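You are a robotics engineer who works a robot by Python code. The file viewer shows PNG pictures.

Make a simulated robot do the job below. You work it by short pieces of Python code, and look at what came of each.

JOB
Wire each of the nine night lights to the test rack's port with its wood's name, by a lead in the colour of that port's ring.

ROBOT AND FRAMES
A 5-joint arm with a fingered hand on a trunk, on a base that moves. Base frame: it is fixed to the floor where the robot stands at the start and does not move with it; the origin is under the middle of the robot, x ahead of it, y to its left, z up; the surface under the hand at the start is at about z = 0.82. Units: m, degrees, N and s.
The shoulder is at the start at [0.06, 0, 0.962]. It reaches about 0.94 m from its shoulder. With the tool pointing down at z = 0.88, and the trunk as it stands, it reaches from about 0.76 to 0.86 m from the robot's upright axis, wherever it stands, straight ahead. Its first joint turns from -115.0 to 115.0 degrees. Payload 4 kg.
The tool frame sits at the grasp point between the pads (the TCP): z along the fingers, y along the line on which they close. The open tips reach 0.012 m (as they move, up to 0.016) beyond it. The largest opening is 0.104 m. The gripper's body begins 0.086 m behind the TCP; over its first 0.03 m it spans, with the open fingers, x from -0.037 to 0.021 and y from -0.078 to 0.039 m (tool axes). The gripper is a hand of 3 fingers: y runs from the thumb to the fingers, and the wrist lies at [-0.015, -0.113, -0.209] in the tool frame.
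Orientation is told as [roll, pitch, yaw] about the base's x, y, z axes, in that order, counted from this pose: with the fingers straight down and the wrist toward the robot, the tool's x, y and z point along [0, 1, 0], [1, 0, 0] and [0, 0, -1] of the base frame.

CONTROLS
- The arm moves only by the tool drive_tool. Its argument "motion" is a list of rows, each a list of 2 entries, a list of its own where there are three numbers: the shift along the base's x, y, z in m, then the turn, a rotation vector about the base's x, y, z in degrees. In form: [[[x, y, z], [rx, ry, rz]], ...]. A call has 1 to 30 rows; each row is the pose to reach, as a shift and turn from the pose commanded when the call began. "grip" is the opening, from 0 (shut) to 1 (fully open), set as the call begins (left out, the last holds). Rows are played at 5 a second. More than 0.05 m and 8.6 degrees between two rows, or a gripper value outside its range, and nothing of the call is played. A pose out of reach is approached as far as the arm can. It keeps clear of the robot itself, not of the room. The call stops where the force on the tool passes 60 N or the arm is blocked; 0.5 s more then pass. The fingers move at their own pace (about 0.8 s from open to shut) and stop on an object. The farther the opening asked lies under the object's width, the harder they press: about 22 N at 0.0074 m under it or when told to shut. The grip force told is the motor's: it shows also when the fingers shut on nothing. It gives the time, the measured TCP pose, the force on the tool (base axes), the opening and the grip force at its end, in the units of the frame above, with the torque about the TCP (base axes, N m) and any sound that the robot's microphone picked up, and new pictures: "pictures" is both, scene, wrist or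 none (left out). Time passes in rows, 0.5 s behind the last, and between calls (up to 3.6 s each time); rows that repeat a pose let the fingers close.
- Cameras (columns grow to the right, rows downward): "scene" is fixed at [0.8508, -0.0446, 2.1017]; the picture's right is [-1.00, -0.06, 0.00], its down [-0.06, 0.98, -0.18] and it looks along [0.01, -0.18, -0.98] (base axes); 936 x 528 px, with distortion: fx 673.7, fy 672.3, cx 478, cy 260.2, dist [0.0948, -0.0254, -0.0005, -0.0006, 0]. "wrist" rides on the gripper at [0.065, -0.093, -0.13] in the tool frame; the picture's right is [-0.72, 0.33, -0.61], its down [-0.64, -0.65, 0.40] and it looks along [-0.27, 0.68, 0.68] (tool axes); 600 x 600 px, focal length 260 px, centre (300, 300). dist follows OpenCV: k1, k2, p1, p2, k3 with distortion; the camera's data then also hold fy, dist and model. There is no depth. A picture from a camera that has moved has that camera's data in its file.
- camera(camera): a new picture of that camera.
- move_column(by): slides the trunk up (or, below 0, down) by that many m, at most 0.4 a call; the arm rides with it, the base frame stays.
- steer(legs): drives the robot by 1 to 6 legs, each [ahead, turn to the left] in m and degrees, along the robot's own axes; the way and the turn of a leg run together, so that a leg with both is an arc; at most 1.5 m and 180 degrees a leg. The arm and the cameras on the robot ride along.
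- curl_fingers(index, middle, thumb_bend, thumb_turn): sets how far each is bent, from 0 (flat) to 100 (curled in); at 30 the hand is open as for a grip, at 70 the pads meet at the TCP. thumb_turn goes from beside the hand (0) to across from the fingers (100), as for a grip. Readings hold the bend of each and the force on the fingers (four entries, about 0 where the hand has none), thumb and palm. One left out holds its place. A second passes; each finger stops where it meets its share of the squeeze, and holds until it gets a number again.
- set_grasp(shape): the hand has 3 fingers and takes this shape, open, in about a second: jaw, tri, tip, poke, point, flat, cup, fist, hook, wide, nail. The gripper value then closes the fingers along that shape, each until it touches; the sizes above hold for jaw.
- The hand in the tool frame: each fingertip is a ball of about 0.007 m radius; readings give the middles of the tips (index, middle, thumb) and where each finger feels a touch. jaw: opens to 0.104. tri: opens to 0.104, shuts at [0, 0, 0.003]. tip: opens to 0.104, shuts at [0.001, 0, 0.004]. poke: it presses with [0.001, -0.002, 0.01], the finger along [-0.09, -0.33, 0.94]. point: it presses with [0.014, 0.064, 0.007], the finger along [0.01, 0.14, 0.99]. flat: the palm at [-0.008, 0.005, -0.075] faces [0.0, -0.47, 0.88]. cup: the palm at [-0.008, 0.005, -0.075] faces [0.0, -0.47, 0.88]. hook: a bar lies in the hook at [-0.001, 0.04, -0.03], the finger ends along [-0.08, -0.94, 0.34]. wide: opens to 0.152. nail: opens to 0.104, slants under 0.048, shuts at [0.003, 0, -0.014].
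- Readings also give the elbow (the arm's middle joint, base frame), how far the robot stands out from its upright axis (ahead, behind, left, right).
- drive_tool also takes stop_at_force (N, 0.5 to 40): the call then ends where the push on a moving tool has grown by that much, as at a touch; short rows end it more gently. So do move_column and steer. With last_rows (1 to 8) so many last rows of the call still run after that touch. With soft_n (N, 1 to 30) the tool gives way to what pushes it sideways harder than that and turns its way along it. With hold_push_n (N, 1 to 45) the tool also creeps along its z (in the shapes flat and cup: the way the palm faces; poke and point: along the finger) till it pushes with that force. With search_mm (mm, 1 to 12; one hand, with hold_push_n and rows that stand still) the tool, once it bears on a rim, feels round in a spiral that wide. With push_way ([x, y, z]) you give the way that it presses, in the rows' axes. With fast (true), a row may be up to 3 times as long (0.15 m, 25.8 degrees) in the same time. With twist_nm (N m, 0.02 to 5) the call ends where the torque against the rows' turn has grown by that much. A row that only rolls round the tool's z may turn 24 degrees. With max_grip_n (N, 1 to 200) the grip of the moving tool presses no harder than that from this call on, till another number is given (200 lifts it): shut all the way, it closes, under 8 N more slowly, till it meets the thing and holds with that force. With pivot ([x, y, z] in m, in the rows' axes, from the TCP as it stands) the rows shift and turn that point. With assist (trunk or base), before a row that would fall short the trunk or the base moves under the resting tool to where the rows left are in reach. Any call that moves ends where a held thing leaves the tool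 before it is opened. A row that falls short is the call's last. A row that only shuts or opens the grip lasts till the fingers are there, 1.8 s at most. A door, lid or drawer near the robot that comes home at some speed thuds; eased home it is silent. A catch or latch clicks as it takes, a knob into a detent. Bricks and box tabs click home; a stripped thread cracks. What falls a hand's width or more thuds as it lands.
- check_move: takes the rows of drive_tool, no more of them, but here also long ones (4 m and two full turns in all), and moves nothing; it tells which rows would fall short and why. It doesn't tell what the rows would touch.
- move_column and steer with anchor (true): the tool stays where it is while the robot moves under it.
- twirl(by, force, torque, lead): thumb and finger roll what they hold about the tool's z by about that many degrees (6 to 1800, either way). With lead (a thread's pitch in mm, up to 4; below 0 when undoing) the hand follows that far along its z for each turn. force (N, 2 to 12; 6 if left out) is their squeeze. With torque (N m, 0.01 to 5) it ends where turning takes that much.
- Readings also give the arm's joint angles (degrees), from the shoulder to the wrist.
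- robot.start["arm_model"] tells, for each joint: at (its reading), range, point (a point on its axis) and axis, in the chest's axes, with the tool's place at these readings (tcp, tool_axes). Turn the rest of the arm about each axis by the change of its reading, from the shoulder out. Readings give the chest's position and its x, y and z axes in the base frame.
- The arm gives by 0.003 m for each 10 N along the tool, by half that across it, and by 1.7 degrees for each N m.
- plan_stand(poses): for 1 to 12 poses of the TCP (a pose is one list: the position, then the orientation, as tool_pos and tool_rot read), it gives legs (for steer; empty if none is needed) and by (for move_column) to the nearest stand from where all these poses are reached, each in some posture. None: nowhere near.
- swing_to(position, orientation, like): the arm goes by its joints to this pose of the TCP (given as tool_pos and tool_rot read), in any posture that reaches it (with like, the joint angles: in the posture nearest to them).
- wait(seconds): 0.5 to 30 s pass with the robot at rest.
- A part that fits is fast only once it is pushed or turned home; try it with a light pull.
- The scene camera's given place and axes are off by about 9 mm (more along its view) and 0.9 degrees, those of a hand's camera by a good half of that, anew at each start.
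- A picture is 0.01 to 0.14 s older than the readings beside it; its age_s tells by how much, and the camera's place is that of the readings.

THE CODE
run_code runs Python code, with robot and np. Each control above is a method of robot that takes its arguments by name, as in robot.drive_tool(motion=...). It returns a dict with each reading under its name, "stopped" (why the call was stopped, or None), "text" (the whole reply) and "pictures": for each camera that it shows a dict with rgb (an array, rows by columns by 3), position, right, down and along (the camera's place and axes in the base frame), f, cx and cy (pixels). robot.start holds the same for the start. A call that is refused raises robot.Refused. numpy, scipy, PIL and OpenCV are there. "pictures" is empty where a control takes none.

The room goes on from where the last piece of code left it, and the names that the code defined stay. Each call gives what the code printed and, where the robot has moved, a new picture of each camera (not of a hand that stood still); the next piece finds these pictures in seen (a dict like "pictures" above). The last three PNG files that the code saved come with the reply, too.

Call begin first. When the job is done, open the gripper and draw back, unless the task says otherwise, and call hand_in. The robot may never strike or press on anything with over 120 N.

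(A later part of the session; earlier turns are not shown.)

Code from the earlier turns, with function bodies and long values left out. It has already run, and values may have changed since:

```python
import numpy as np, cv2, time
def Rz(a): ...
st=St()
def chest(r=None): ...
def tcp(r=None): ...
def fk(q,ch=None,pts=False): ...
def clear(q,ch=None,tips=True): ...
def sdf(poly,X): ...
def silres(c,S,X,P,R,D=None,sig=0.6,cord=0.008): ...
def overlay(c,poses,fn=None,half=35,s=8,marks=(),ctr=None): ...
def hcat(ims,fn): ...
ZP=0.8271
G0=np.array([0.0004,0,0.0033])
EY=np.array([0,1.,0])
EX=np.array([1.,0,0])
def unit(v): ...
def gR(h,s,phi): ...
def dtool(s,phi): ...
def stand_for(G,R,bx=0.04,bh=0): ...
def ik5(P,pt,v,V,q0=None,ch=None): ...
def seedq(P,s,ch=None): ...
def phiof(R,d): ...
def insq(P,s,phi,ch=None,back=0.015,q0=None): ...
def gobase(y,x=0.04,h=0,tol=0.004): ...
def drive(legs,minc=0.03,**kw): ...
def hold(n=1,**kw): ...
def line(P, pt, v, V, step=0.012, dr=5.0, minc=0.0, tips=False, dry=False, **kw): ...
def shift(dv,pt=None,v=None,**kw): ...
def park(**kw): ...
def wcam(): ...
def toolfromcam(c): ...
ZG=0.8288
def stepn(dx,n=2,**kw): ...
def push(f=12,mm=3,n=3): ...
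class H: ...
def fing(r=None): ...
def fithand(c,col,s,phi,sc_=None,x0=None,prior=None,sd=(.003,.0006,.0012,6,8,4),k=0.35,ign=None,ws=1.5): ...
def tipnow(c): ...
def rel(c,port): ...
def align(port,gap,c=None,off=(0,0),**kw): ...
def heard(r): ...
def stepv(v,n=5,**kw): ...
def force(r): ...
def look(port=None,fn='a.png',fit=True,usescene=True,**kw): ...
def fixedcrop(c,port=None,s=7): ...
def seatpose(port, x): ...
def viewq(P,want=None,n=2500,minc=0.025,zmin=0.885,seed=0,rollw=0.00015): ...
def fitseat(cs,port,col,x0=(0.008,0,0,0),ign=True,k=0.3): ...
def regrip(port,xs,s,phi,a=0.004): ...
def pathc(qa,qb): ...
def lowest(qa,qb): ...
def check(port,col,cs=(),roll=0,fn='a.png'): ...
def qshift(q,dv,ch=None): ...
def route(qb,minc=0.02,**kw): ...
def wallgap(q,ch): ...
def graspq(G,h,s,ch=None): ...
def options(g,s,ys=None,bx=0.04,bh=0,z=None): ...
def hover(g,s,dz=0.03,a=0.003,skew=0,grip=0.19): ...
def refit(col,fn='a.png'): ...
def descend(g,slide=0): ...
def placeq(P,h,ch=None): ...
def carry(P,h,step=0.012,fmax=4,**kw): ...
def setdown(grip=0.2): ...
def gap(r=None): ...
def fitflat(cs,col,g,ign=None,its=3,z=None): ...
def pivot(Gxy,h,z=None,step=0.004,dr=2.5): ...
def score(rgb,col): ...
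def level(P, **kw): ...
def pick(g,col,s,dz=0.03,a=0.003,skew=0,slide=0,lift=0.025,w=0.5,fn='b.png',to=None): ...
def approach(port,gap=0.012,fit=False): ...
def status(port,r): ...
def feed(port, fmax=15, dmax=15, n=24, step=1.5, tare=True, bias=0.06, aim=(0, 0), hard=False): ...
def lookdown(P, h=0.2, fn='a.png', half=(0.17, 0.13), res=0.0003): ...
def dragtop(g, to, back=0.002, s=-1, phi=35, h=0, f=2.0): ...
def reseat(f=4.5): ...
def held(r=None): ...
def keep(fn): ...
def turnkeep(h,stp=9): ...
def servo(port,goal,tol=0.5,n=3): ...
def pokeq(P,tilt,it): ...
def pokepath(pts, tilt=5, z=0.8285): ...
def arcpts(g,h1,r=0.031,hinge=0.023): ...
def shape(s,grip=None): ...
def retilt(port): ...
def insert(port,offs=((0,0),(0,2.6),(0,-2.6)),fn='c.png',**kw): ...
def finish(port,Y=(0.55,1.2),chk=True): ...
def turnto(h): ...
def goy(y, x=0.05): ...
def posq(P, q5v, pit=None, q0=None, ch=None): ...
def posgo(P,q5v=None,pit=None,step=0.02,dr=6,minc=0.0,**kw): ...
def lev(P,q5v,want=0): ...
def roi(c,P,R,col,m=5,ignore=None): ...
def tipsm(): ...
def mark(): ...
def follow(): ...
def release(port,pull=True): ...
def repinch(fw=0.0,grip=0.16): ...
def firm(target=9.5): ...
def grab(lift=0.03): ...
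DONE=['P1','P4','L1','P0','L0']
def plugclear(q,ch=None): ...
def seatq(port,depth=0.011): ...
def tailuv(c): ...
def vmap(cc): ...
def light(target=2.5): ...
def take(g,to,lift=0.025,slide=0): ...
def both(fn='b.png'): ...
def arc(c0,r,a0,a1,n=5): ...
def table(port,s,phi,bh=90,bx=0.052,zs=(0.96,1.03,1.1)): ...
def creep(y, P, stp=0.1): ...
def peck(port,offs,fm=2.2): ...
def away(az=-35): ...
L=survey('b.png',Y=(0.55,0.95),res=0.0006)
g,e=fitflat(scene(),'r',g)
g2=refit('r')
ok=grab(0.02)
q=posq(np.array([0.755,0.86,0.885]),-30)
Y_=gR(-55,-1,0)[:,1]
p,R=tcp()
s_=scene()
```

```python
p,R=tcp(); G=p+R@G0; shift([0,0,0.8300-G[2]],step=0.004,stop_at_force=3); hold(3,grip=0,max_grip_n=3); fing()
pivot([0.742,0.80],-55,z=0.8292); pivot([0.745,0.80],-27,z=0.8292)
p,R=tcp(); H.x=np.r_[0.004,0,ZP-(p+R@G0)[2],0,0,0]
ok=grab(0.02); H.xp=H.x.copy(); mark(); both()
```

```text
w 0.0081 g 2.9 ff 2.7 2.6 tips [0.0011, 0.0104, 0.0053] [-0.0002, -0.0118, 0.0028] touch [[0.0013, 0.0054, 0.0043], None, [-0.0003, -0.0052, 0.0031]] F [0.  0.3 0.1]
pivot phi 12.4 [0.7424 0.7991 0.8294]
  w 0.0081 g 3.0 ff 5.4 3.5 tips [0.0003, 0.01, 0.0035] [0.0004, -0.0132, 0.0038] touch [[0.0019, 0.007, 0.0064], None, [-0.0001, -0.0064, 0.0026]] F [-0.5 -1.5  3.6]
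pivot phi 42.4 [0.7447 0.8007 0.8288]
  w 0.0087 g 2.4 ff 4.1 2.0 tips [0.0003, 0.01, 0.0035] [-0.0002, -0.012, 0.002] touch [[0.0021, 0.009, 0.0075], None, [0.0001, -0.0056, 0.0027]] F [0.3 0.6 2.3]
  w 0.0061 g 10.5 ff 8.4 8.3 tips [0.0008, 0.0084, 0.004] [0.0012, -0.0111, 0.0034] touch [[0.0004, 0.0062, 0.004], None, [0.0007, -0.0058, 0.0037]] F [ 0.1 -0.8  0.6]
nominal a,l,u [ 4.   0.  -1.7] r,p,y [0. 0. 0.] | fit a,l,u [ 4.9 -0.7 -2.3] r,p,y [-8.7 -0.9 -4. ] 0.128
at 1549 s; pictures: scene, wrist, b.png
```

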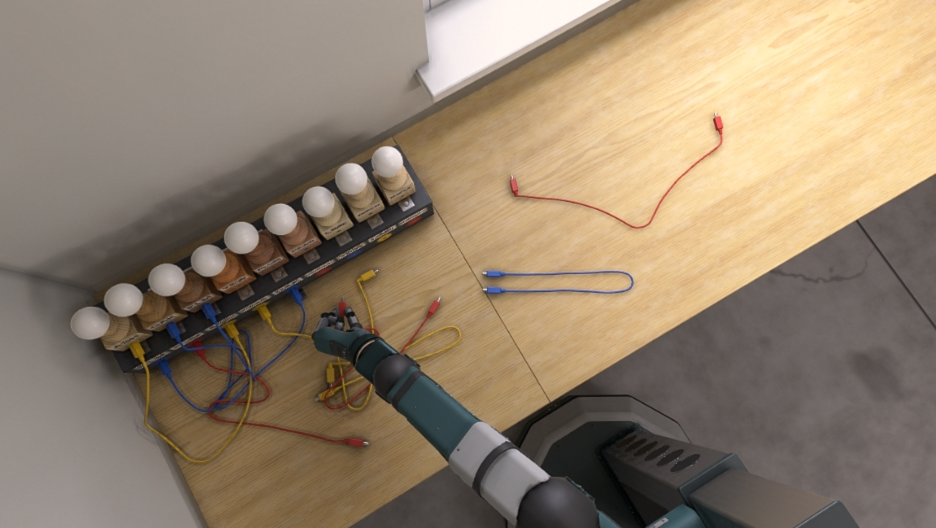

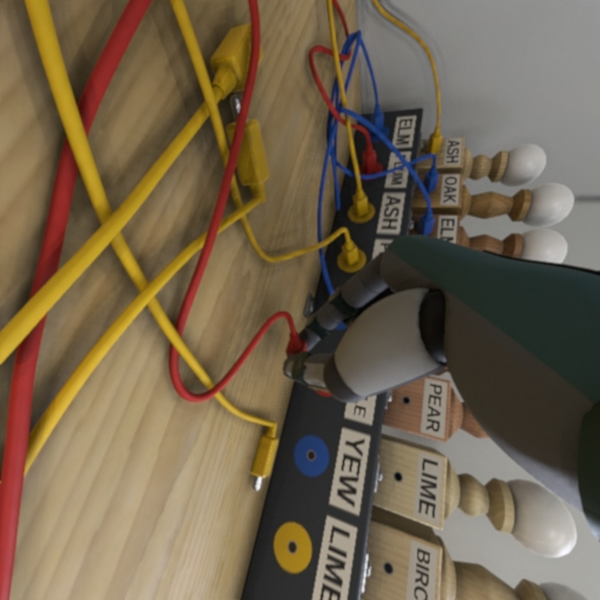

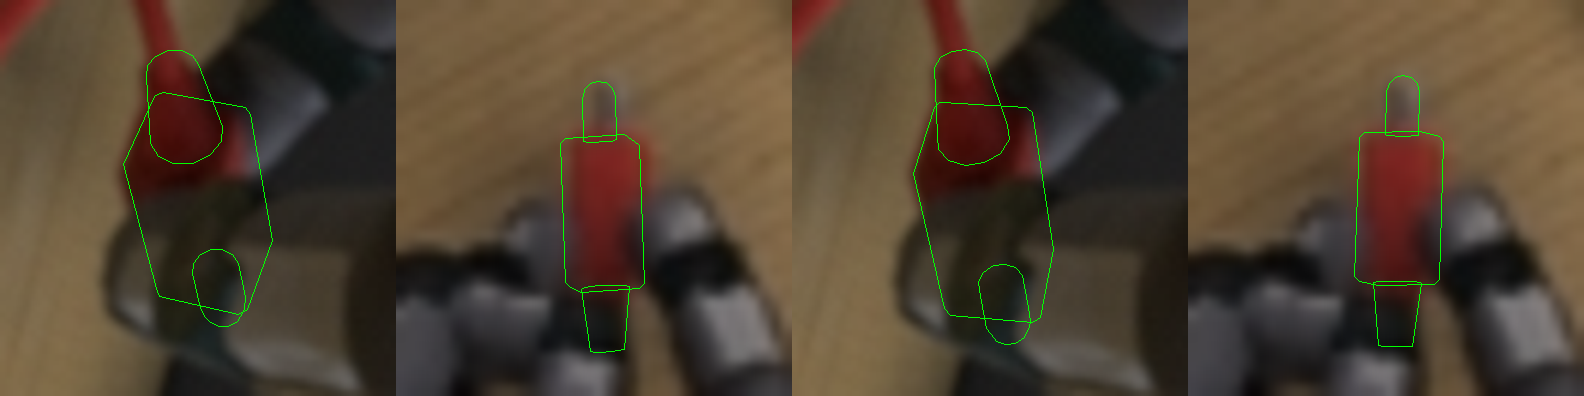

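```python
code='''
def goin(port,via,offs=((0,0),),tol=1.7):
    H.x0=H.x.copy(); t00=tailuv(wcam())
    for P,h in via: carry(P,h,step=0.008)
    approach(port,0.012); hold(2); dt=tailuv(wcam())-t00; print('tail moved',dt.round(1))
    look(port,fit=False); q=seatq(port)
    if np.hypot(*dt)<tol and plugclear(q)[0]>0.001 and clear(q,chest(),False)[0]>0.001: return insert(port,offs=offs)
    print('not inserted: look first')
'''
exec(code); open('/workdir/lib34.py','a').write(code)
H.x=H.xh.copy(); H.x[3]=-4
ok=goin('P5',[([0.775,0.795,0.86],-10)])
```

```text
carried F [ 0.2 -0.  -0.5] w 0.0061 
at port q [ 69.2  63.   53.   32.5 -96.5] roll 34
  w 0.0061 g 10.0 ff 8.4 8.3 tips [0.0008, 0.0084, 0.004] [0.0012, -0.0111, 0.0034] touch [[0.0007, 0.0057, 0.0046], None, [0.0016, -0.0057, 0.0029]] F [-0.1 -0.8  0. ]
tail moved [-0.5 -0.4]
tip [-14.1   0.4   1.4] yaw,pitch [-0.2 -0. ] ['L4', 'L5', 'P6', 'L6', 'P7']
seat q [ 70.  70.  39.  39. -97.] True (0.0164, 'rack', 14) (0.0122, 'P4', 9)
-0.5(-0.1,-0.6) F0.4(-0.5,0.2) t-0.1,-0.1 | -0.4(-0.0,0.3) F0.1(-0.2,0.4) t-0.1,-0.0 | 0.6(-0.1,0.6) F0.2(0.2,0.1) t-0.1,0.1 | 1.3(-0.1,0.2) F-0.7(0.1,0.4) t-0.2,0.0 | 2.3(0.5,-0.7) F-1.7(-0.0,0.4) t0.2,-0.8 | 3.5(-1.6,1.5) F-0.7(0.4,0.4) t-3.5,-0.6
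plug turned in the pinch
MISSED
at 1566 s; pictures: scene, wrist, a.png
```

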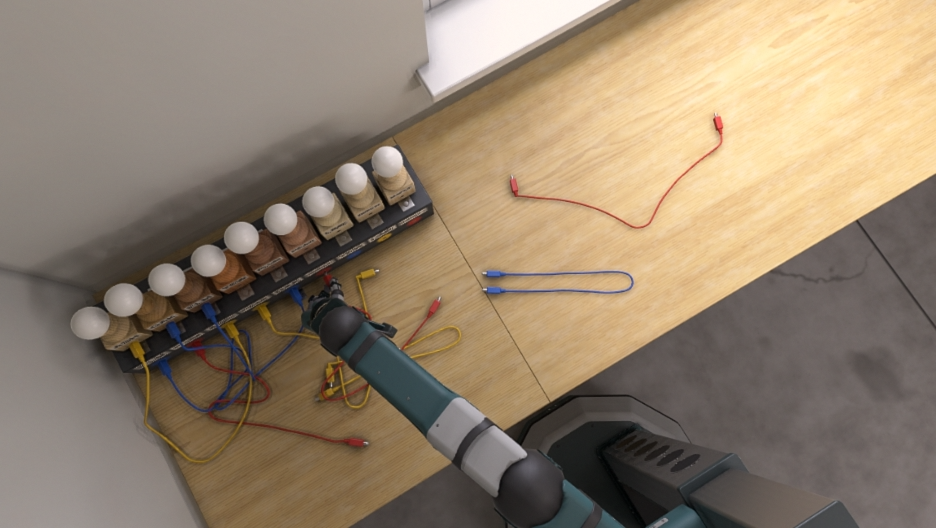

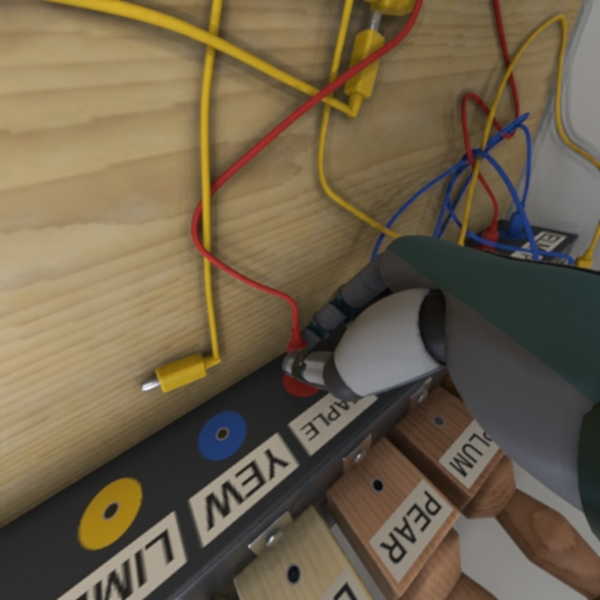

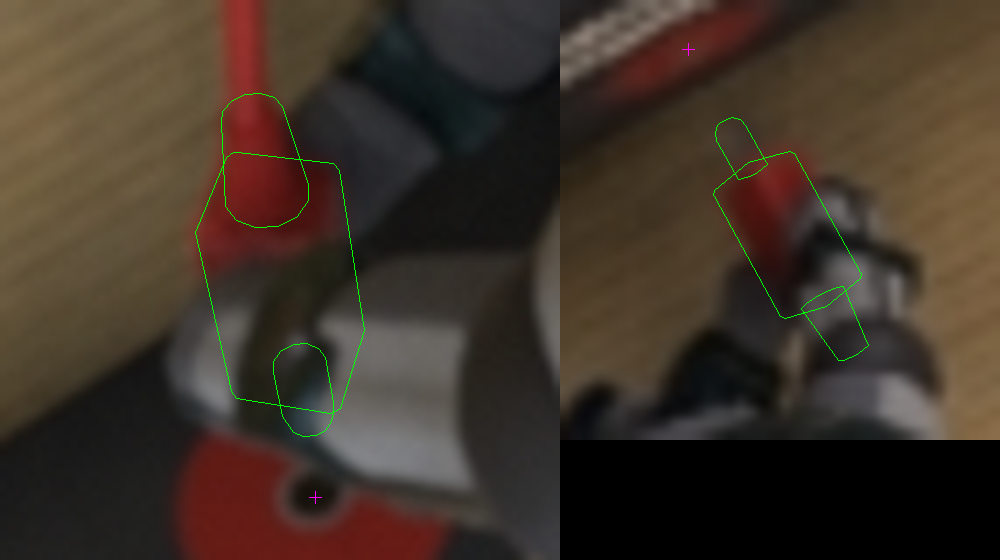

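```python
fing(); c,_=look('P5',fit=False); print(tailuv(c), rel(c,'P5'))
```

```text
w 0.0054 g 10.2 ff 7.7 7.6 tips [0.0007, 0.0086, 0.0042] [0.0024, -0.0093, 0.0024] touch [[0.0022, 0.0076, 0.0045], None, [0.0009, -0.0038, 0.003]] F [ 0.3 -0.1  0.5]
tip [-0.4 -0.5 -0.7] yaw,pitch [-0.   0.1] ['L4', 'L5', 'P6', 'L6', 'P7']
[295.7905 339.5842] (array([-0.4313, -0.5303, -0.6855]), array([-0.017 ,  0.0792]))
at 1566 s; pictures: a.png
```

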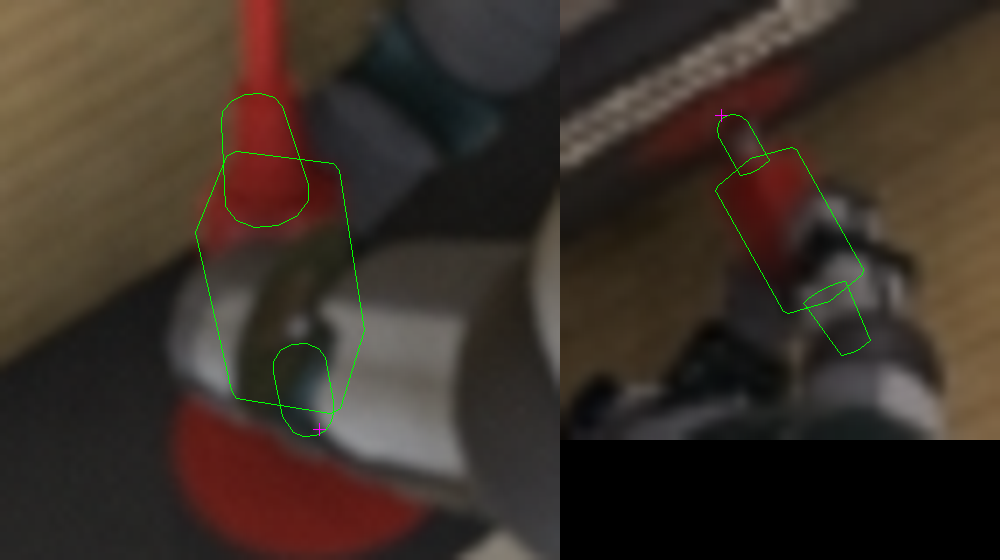

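```python
code='''
def peck(port,offs,fm=2.2,back=True):
    H.x0=H.x.copy(); t0=tailuv(wcam()); o=np.array(offs[0],float); F,e,c,_=status(port,hold(2))
    if back:
        if e[0]>-2.2: stepv([-3-e[0]+min(F[0],0)*0.45,0,0],2)
        servo(port,[-2.6,*o]); e=rel(wcam(),port)[0]
    log=[]; best=-9; F=np.zeros(3)
    for k in range(14):
        if np.hypot(*F[1:])>1.0: o=o+0.5*F[1:]/np.hypot(*F[1:])
        r=stepv([0.9,*np.clip(-0.6*(e[1:]-o),-0.6,0.6)],4)
        F,e,c,t=status(port,r); dt=tailuv(c)-t0
        if np.hypot(*dt)>2: F,e,c,t=status(port,hold(3)); dt=tailuv(c)-t0
        log.append(t+' t%.1f,%.1f'%tuple(dt)); best=max(best,e[0]+0.5*F[0])
        if np.hypot(*dt)>3.5 or not held(): print(' | '.join(log[-6:])); print('plug turned in the pinch'); return None
        if best>2.6 or F[0]<-(fm if best<0.3 else 3.5): break
    print(o.round(1),' | '.join(log[-6:]))
    if best>0.95: return o
    print('not in; best %.1f'%best); return None
'''
exec(code); open('/workdir/lib34.py','a').write(code)
H.x[0]-=0.001; H.F0=force(hold(8)); o=peck('P5',[(0,0)],back=False); fing(); c,_=look('P5',fit=False)
```

```text
[ 1.1 -1. ] -1.2(-0.7,1.0) F0.0(0.1,0.1) t0.2,0.5 | -0.0(0.2,0.3) F-1.1(0.8,-0.7) t0.7,0.7 | 0.6(0.3,-0.1) F-1.5(0.9,-0.9) t0.7,0.3 | 1.1(0.2,-0.0) F-1.9(1.0,-0.9) t0.4,-0.2 | 2.0(0.7,-0.9) F-2.9(0.5,-0.3) t0.1,-0.2 | 2.4(1.1,-1.0) F-3.7(0.2,0.3) t0.1,-0.8
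not in; best 0.6
  w 0.0052 g 21.3 ff 20.8 20.9 tips [0.0009, 0.0083, 0.0041] [0.0005, -0.0085, 0.0026] touch [[0.0012, 0.0084, 0.0047], None, [0.0011, -0.0045, 0.0021]] F [-3.9  0.1  0.4]
tip [ 2.4  1.1 -1. ] yaw,pitch [-0.   0.1] ['L4', 'L5', 'P6', 'L6', 'P7']
at 1574 s; pictures: scene, wrist, a.png
```

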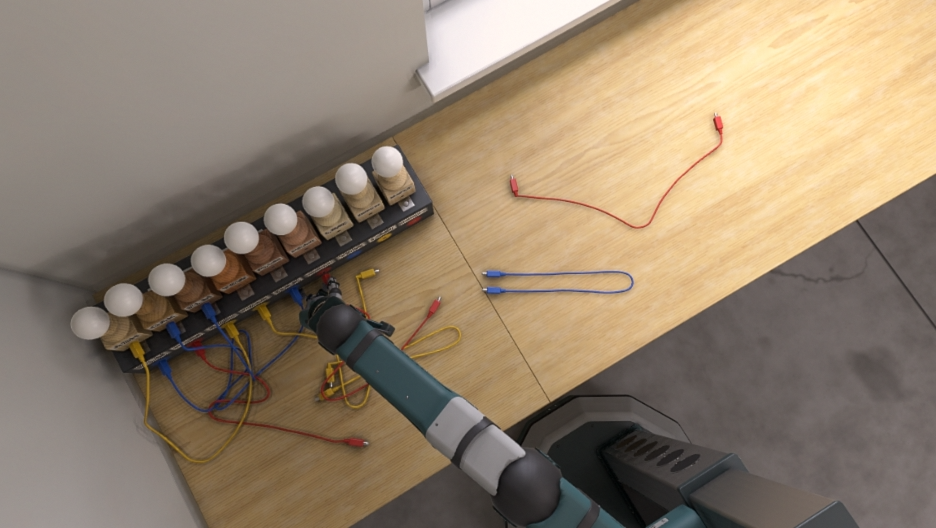

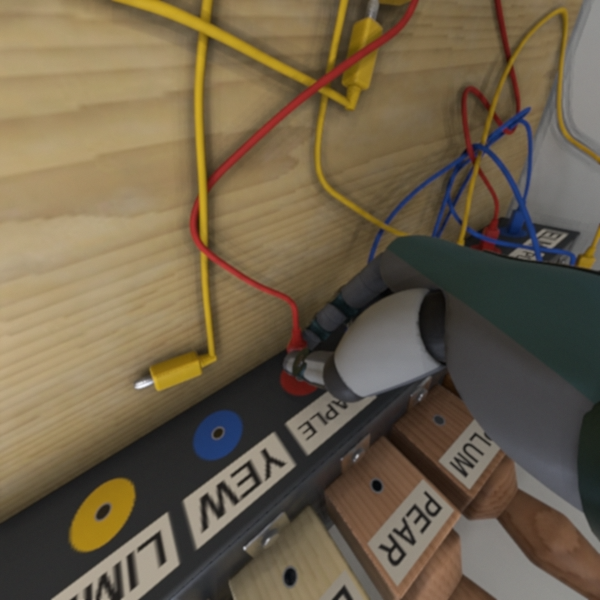

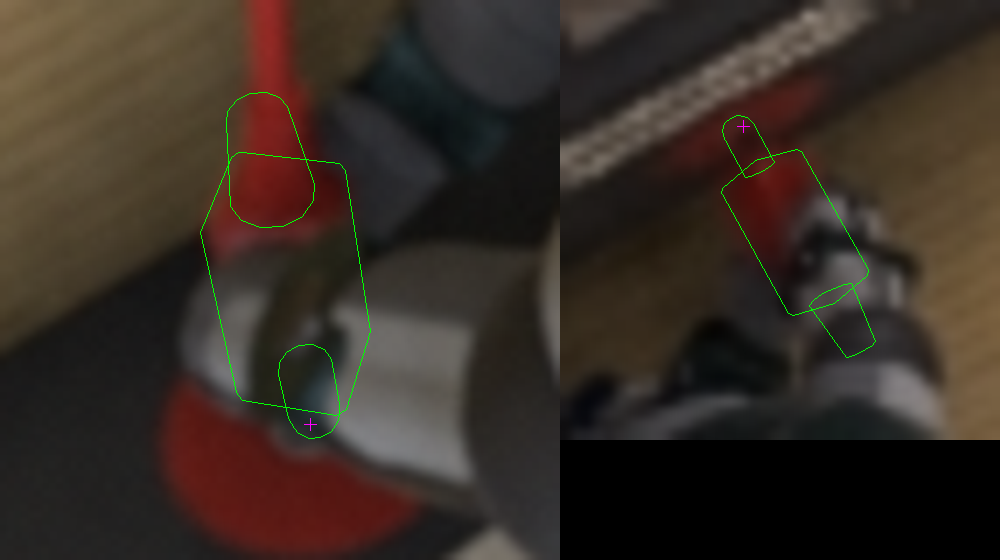

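```python
ok=feed('P5',tare=False,aim=(0.6,-0.5),step=1.3,n=10); fixedcrop(wcam(),'P5',s=5).save('c.png'); print(ok)
```

```text
3.2(1.4,-1.0) F-5.0(0.5,0.0) | 3.9(0.8,-1.2) F-6.7(1.1,0.3) | 4.7(0.3,-0.9) F-7.5(0.6,0.5) | 5.6(0.9,-0.3) F-9.3(-0.0,0.9) | 6.0(0.4,-0.7) F-10.4(0.5,0.8) | 8.5(-0.0,-1.0) F-10.1(0.5,1.3) | 9.4(0.3,-1.2) F-9.8(-0.4,1.9) {'heard': 'snap'} | 10.2(0.2,-0.6) F-11.9(-0.8,0.8)
  w 0.0071 g 22.0 ff 21.3 23.2 tips [0.0017, 0.0083, 0.0039] [0.001, -0.0085, 0.0015] touch [[0.0019, 0.0069, 0.003], None, [0.0002, -0.0051, 0.0021]] F [-12.   -0.8   1. ]
True
at 1583 s; pictures: scene, wrist, c.png
```

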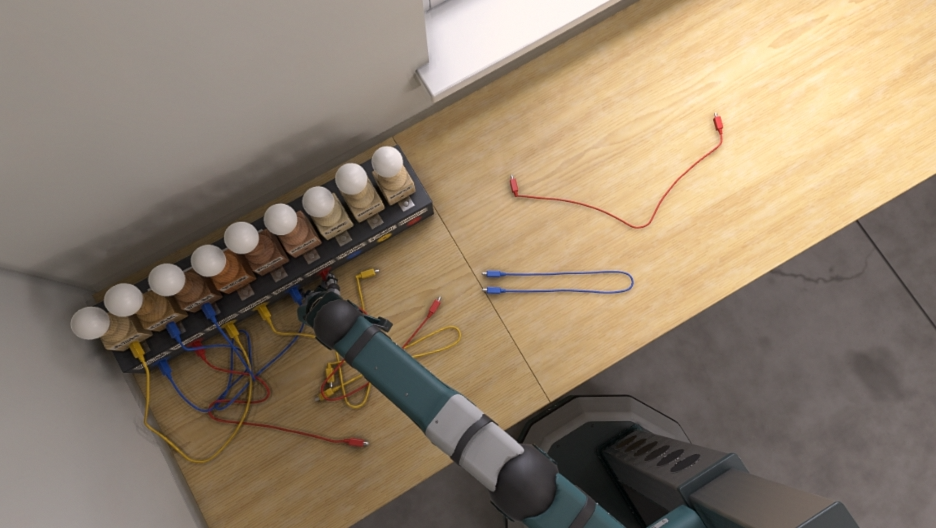

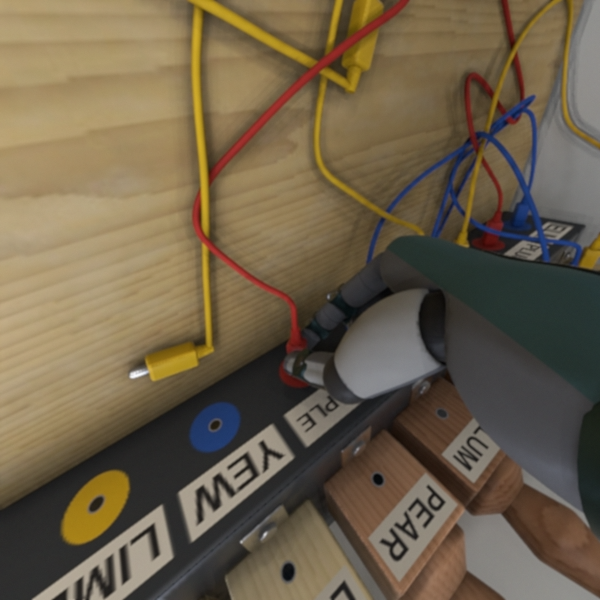

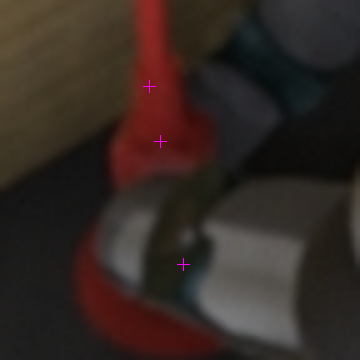

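```python
L=finish('P5',Y=(0.45,1.1)); DONE.append('P5')
c=lookdown([0.66,0.78],h=0.2,fn='c.png',half=(0.14,0.16),res=0.00028)
```

```text
10.4(0.2,-0.3) F-13.5(-0.6,0.5)
light pull [ 3.3 -0.1  0.4] {}
P5 depth 8.5 roll 53 pitch -2.6 yaw 0.5 0.158
0 r 0.5284 0.8957 -129 0.94 | 1 r 0.6668 0.6510 -62 0.91 | 2 r 0.8188 0.7947 -2 0.76 | 3 r 0.8093 1.0562 8 0.69 | 4 y 0.7869 0.7282 -100 0.87 | 5 y 0.6304 0.8880 84 0.8 | 6 y 0.8195 0.9904 0 0.76 | 7 y 0.8191 0.9252 -2 0.75 | 8 y 0.6657 0.8740 -28 0.7 | 9 b 0.6364 0.5381 57 0.9 | 10 b 0.6634 0.5220 58 0.9 | 11 b 0.7957 1.0039 -174 0.62 |
at 1605 s; pictures: scene, wrist, a.png, b.png, c.png
```

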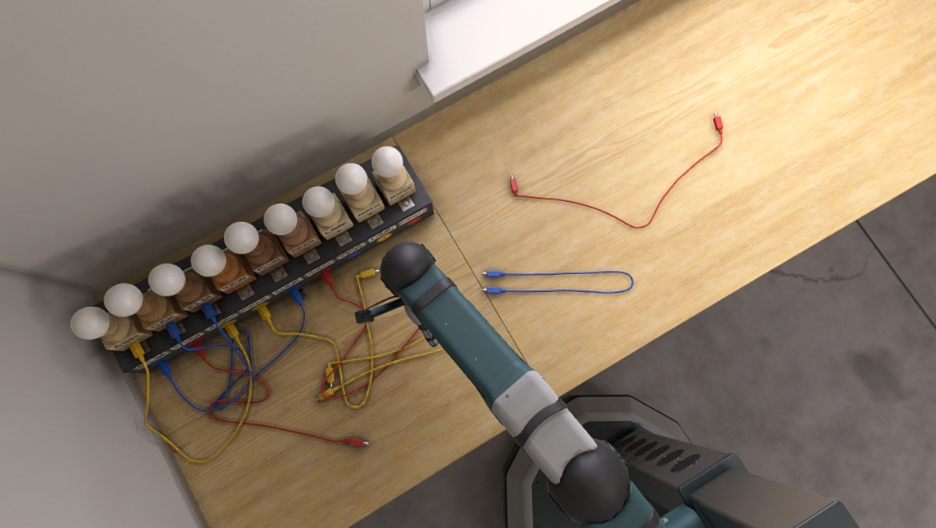

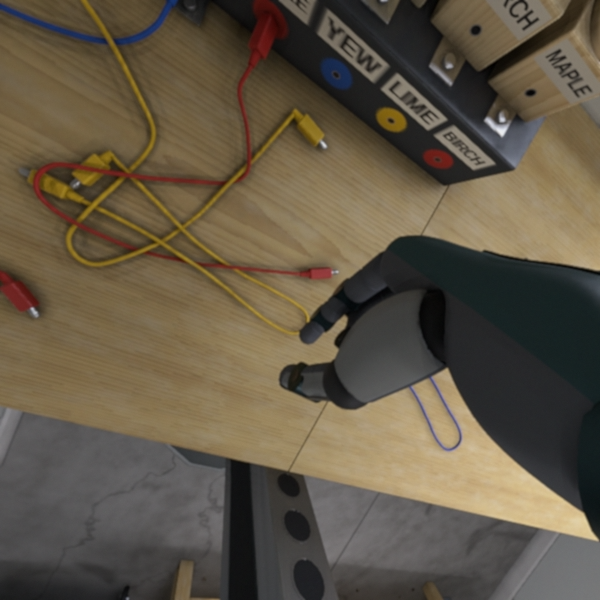

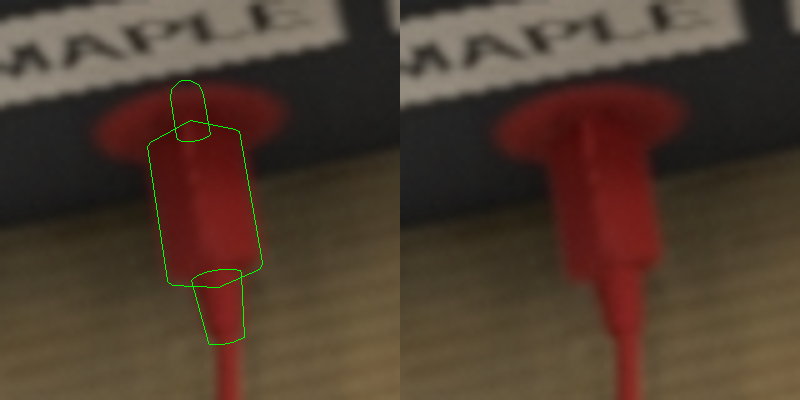

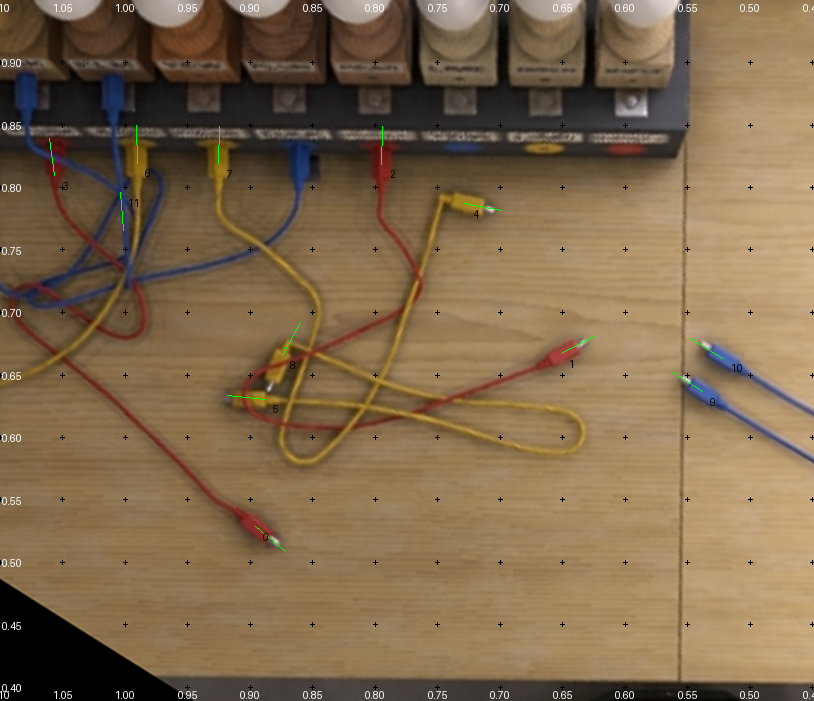

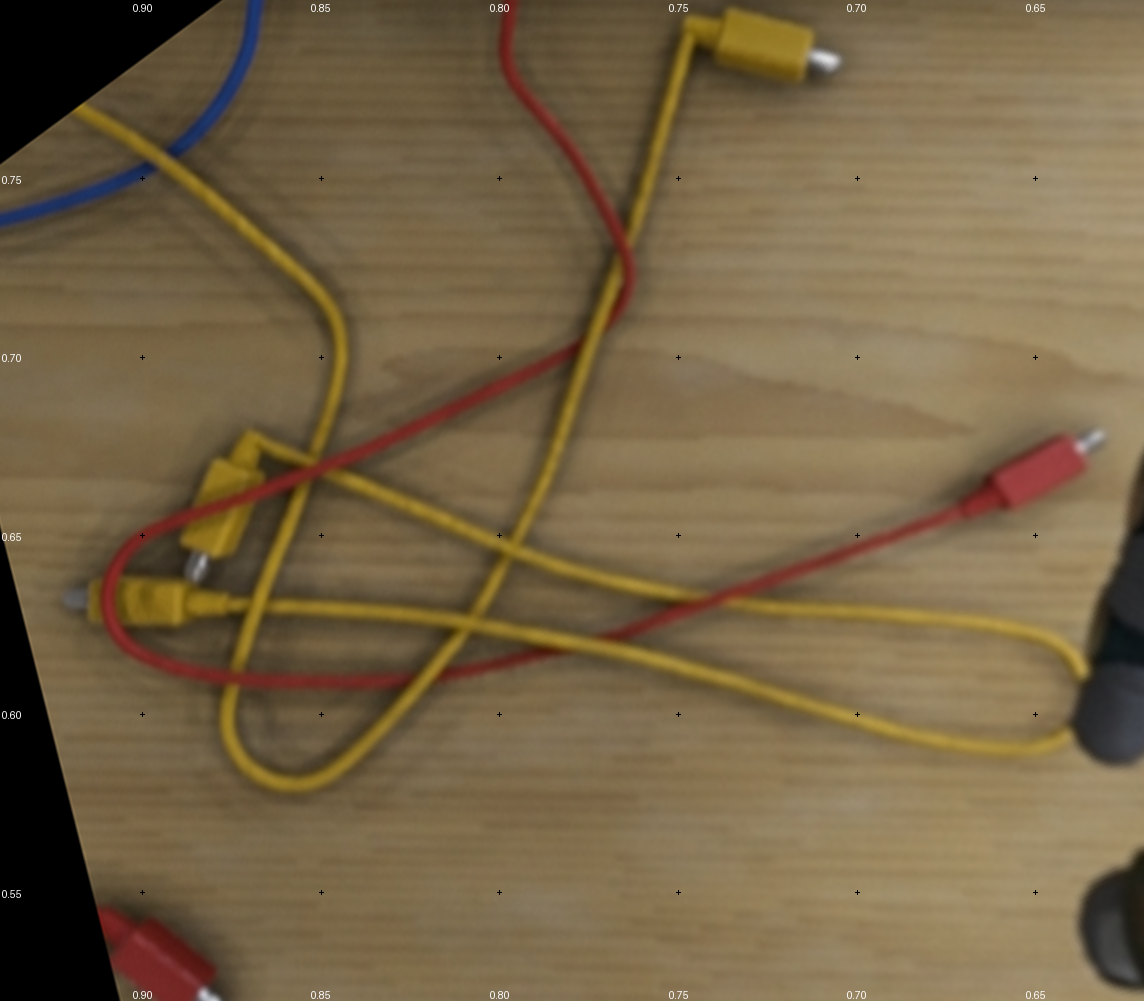

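```python
g,e=fitflat(c,'r',L[1][1]); print(g,L[1][1]); options(g,-1)
hover(g,-1,a=0.002); g2=refit('r',fn=None)
descend(0.5*H.g+0.5*g2); ok=grab(0.015)
posgo([0.71,0.57,0.845],step=0.006); hold(2)
s_=scene(); top(s_,'a.png',Y=(0.45,1.0),X=(0.48,0.88),res=0.0005)
```

```text
[  0.6672   0.6515 -62.9703] [  0.6668   0.651  -62.0348]
None (array([ 81.,  41., 100.,  -1., -24.]), np.float64(14.7), (0.0152, 'bench', 10))
hover [ 81.  38. 101.   2. -23.] phi 14.6
refit [  0.6667   0.6502 -61.9388] d [-0.4 -1.3  1. ] 0.255 5
down k 4 err along,left,up [1.4 1.8 1.1] [1.9, 0.0, 0.0, 0.0, 0.0, 0.0]
  w 0.0062 g 9.7 ff 8.7 8.8 tips [0.0014, 0.0091, 0.005] [0.0009, -0.0124, 0.0025] touch [[0.0004, 0.0046, 0.0043], None, [0.0003, -0.0065, 0.0039]] F [-0.1  0.1  0.1]
at [0.709 0.57  0.845] heading -70 pitch 0 roll 0 F [-0.4  0.1 -0.8] True
at 1623 s; pictures: scene, wrist, a.png
```

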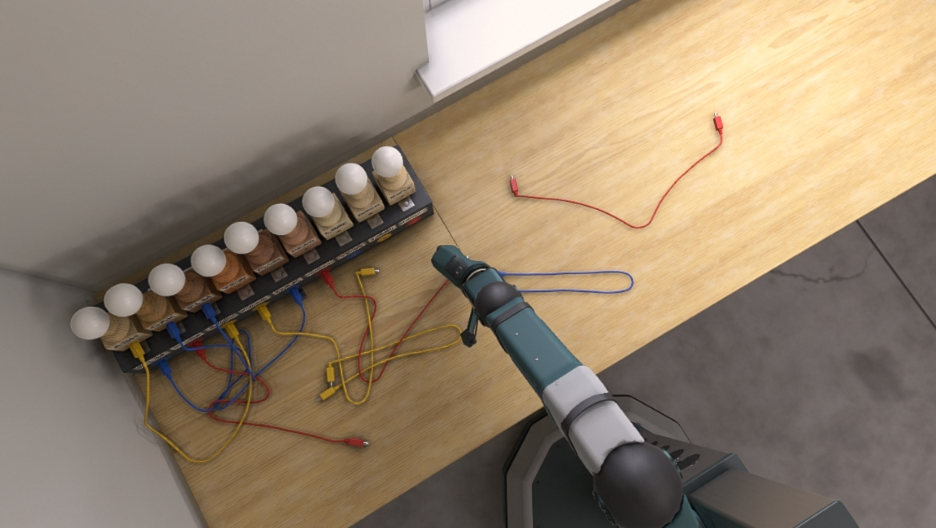

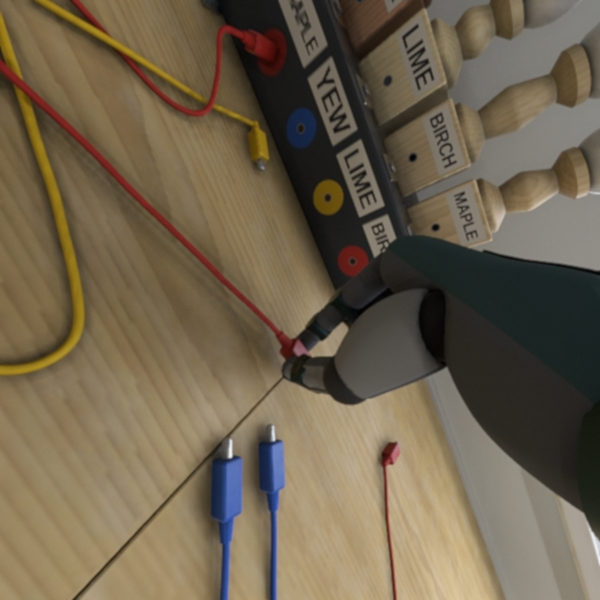

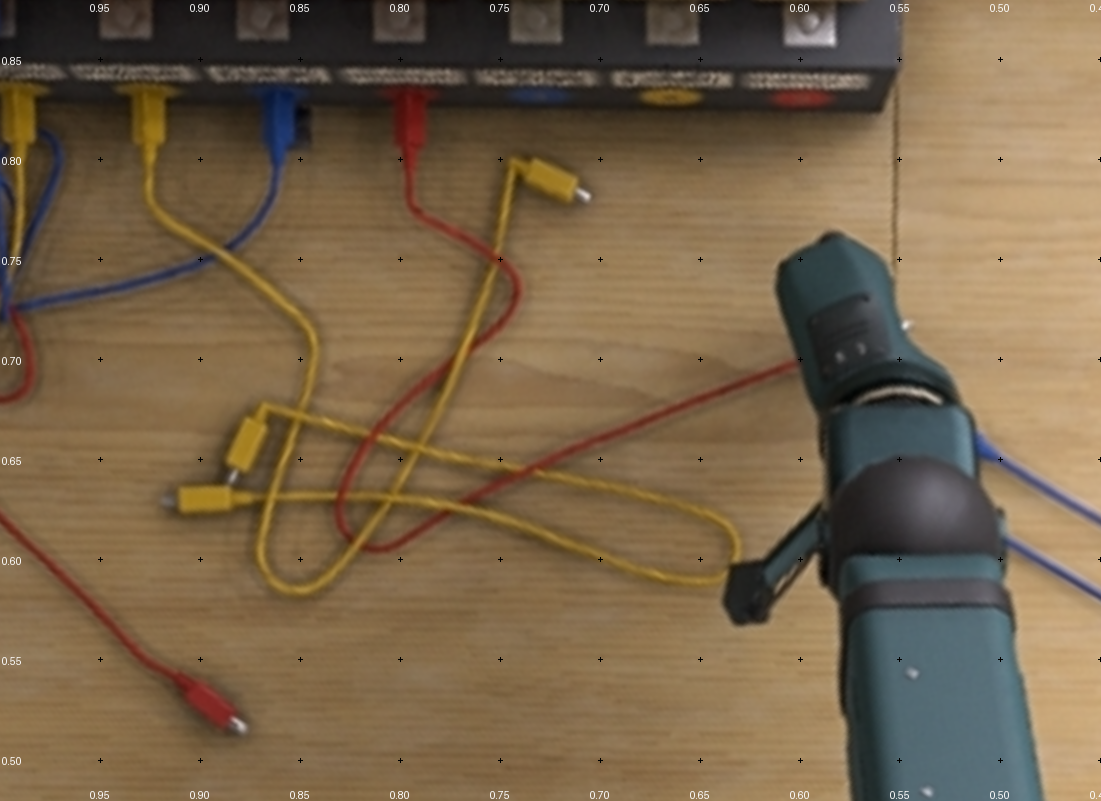

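```python
setdown(); away(-15); L=survey('a.png',Y=(0.45,1.0),res=0.0005)
shape('point'); it=np.array([0.014,0.064,0.0005])
for tl in(5,15,25,35):
    try:
        q=pokeq(np.array([0.812,0.735,0.8285]),tl,it); p,R=fk(q); print(tl,q.round(0),'finger dir',(R@unit([0.01,0.14,0.99])).round(2),clear(q,chest(),False),plugclear(q))
    except Exception as e: print(tl,e)
print(st.r['fingertips'])
```

```text
0 r 0.5284 0.8958 -129 0.94 | 1 r 0.7083 0.5697 -73 0.85 | 2 r 0.8189 0.7948 -2 0.77 | 3 y 0.6303 0.8964 91 0.89 | 4 y 0.7902 0.7270 -112 0.83 | 5 y 0.6585 0.8767 151 0.81 | 6 y 0.8193 0.9903 -0 0.77 | 7 y 0.8190 0.9254 -1 0.76 | 8 y 0.6296 0.8794 -97 0.7 | 9 b 0.6364 0.5381 57 0.9 | 10 b 0.6635 0.5219 58 0.89 | 
5 [79. 54. 79.  5.  0.] finger dir [ 0.22  0.05 -0.97] (0.0083, 'bench', 14) (0.0605, 'P5', 9)
15 [ 79.  54.  86. -12.   0.] finger dir [ 0.38  0.08 -0.92] (-0.007, 'bench', 14) (0.0623, 'P5', 9)
25 [ 79.  57.  90. -29.   0.] finger dir [ 0.54  0.11 -0.84] (-0.009, 'bench', 14) (0.0643, 'P5', 9)
35 [ 79.  61.  91. -45.   0.] finger dir [ 0.67  0.14 -0.73] (-0.018, 'bench', 8) (0.0666, 'P5', 9)
[[0.0144, 0.0659, -0.0026], [-0.0099, -0.0087, -0.0523], [0.0187, 0.0341, -0.0268]]
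at 1631 s; pictures: scene, wrist, a.png
```

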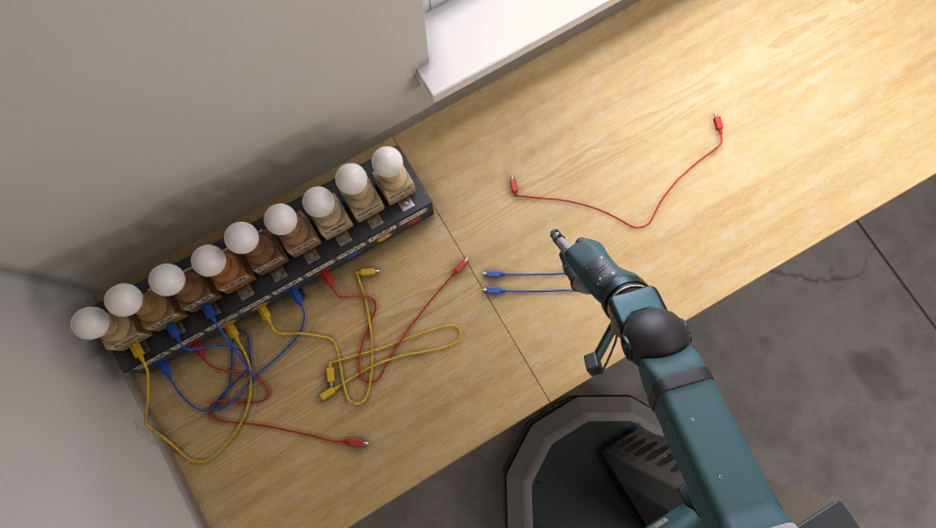

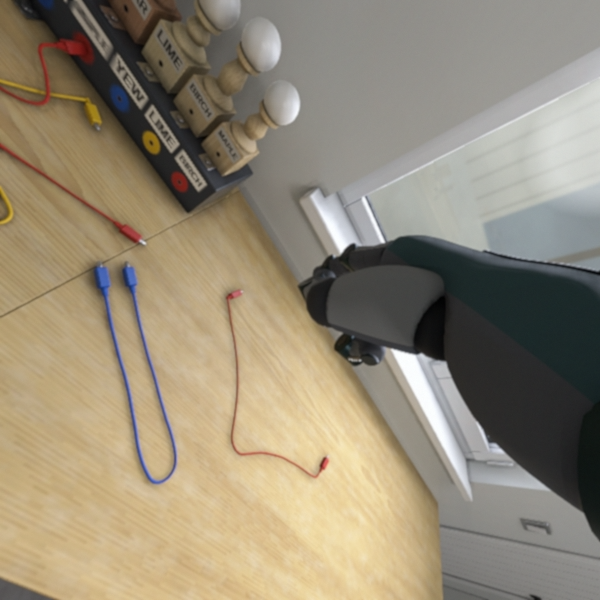

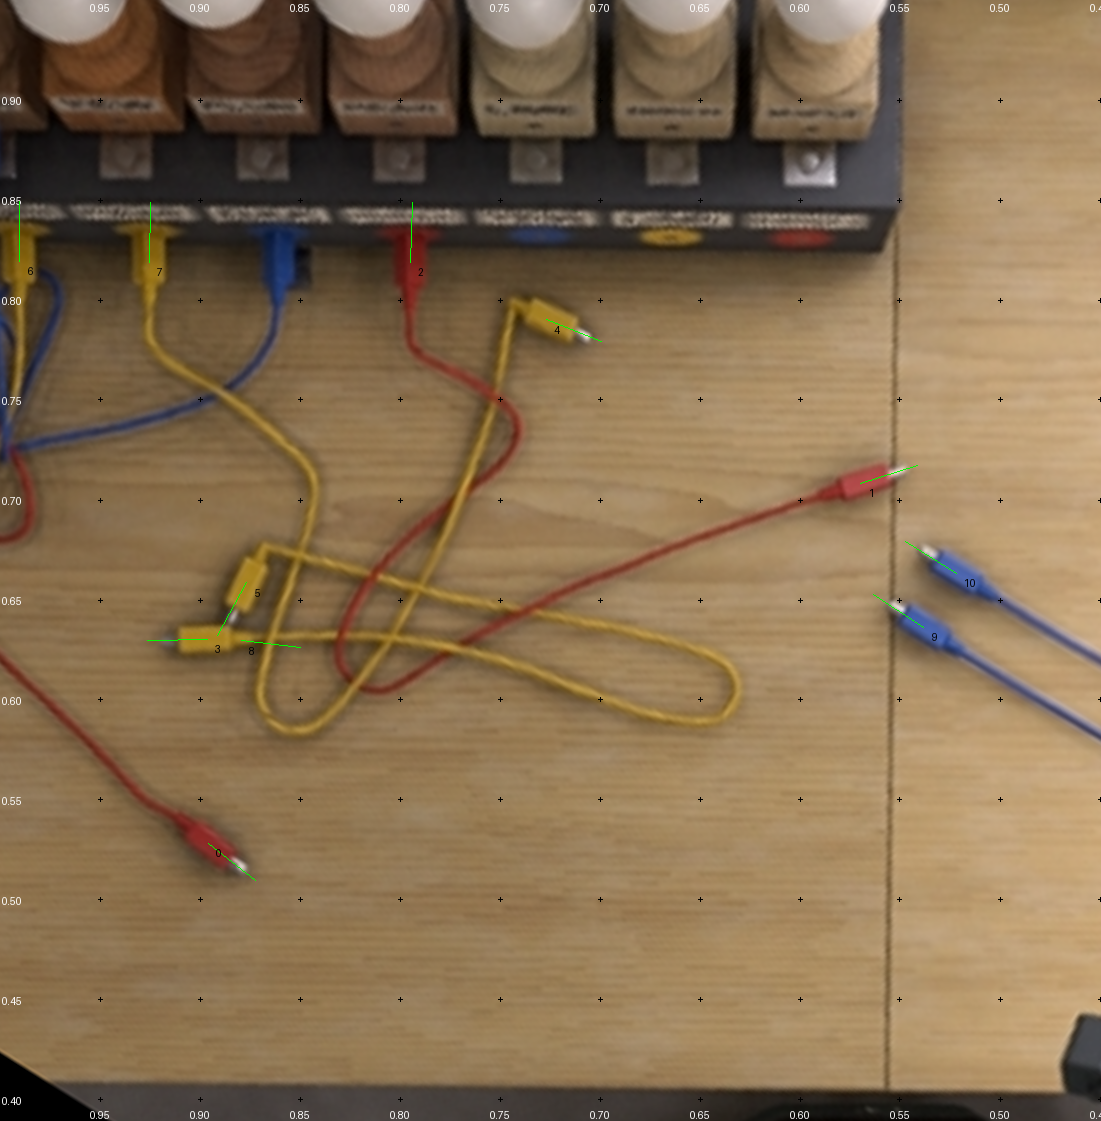

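```python
pokepath([[0.8115,0.742],[0.795,0.733],[0.775,0.718],[0.755,0.702]],tilt=8)
away(-15); L=survey('a.png',Y=(0.55,0.95),res=0.0005)
```

```text
down [-2.5  1.1 -0.6] 0.0 None
end 0.1 [ 0.3  0.1 -1.1]
0 r 0.5284 0.8958 -129 0.94 | 1 r 0.7055 0.5806 -67 0.86 | 2 r 0.8193 0.7947 -2 0.77 | 3 y 0.6305 0.8974 83 0.91 | 4 y 0.7437 0.6929 -126 0.85 | 5 y 0.6580 0.8769 150 0.81 | 6 y 0.6281 0.8820 -100 0.77 | 7 y 0.8195 0.9255 -1 0.75 |
at 1646 s; pictures: scene, wrist, a.png
```

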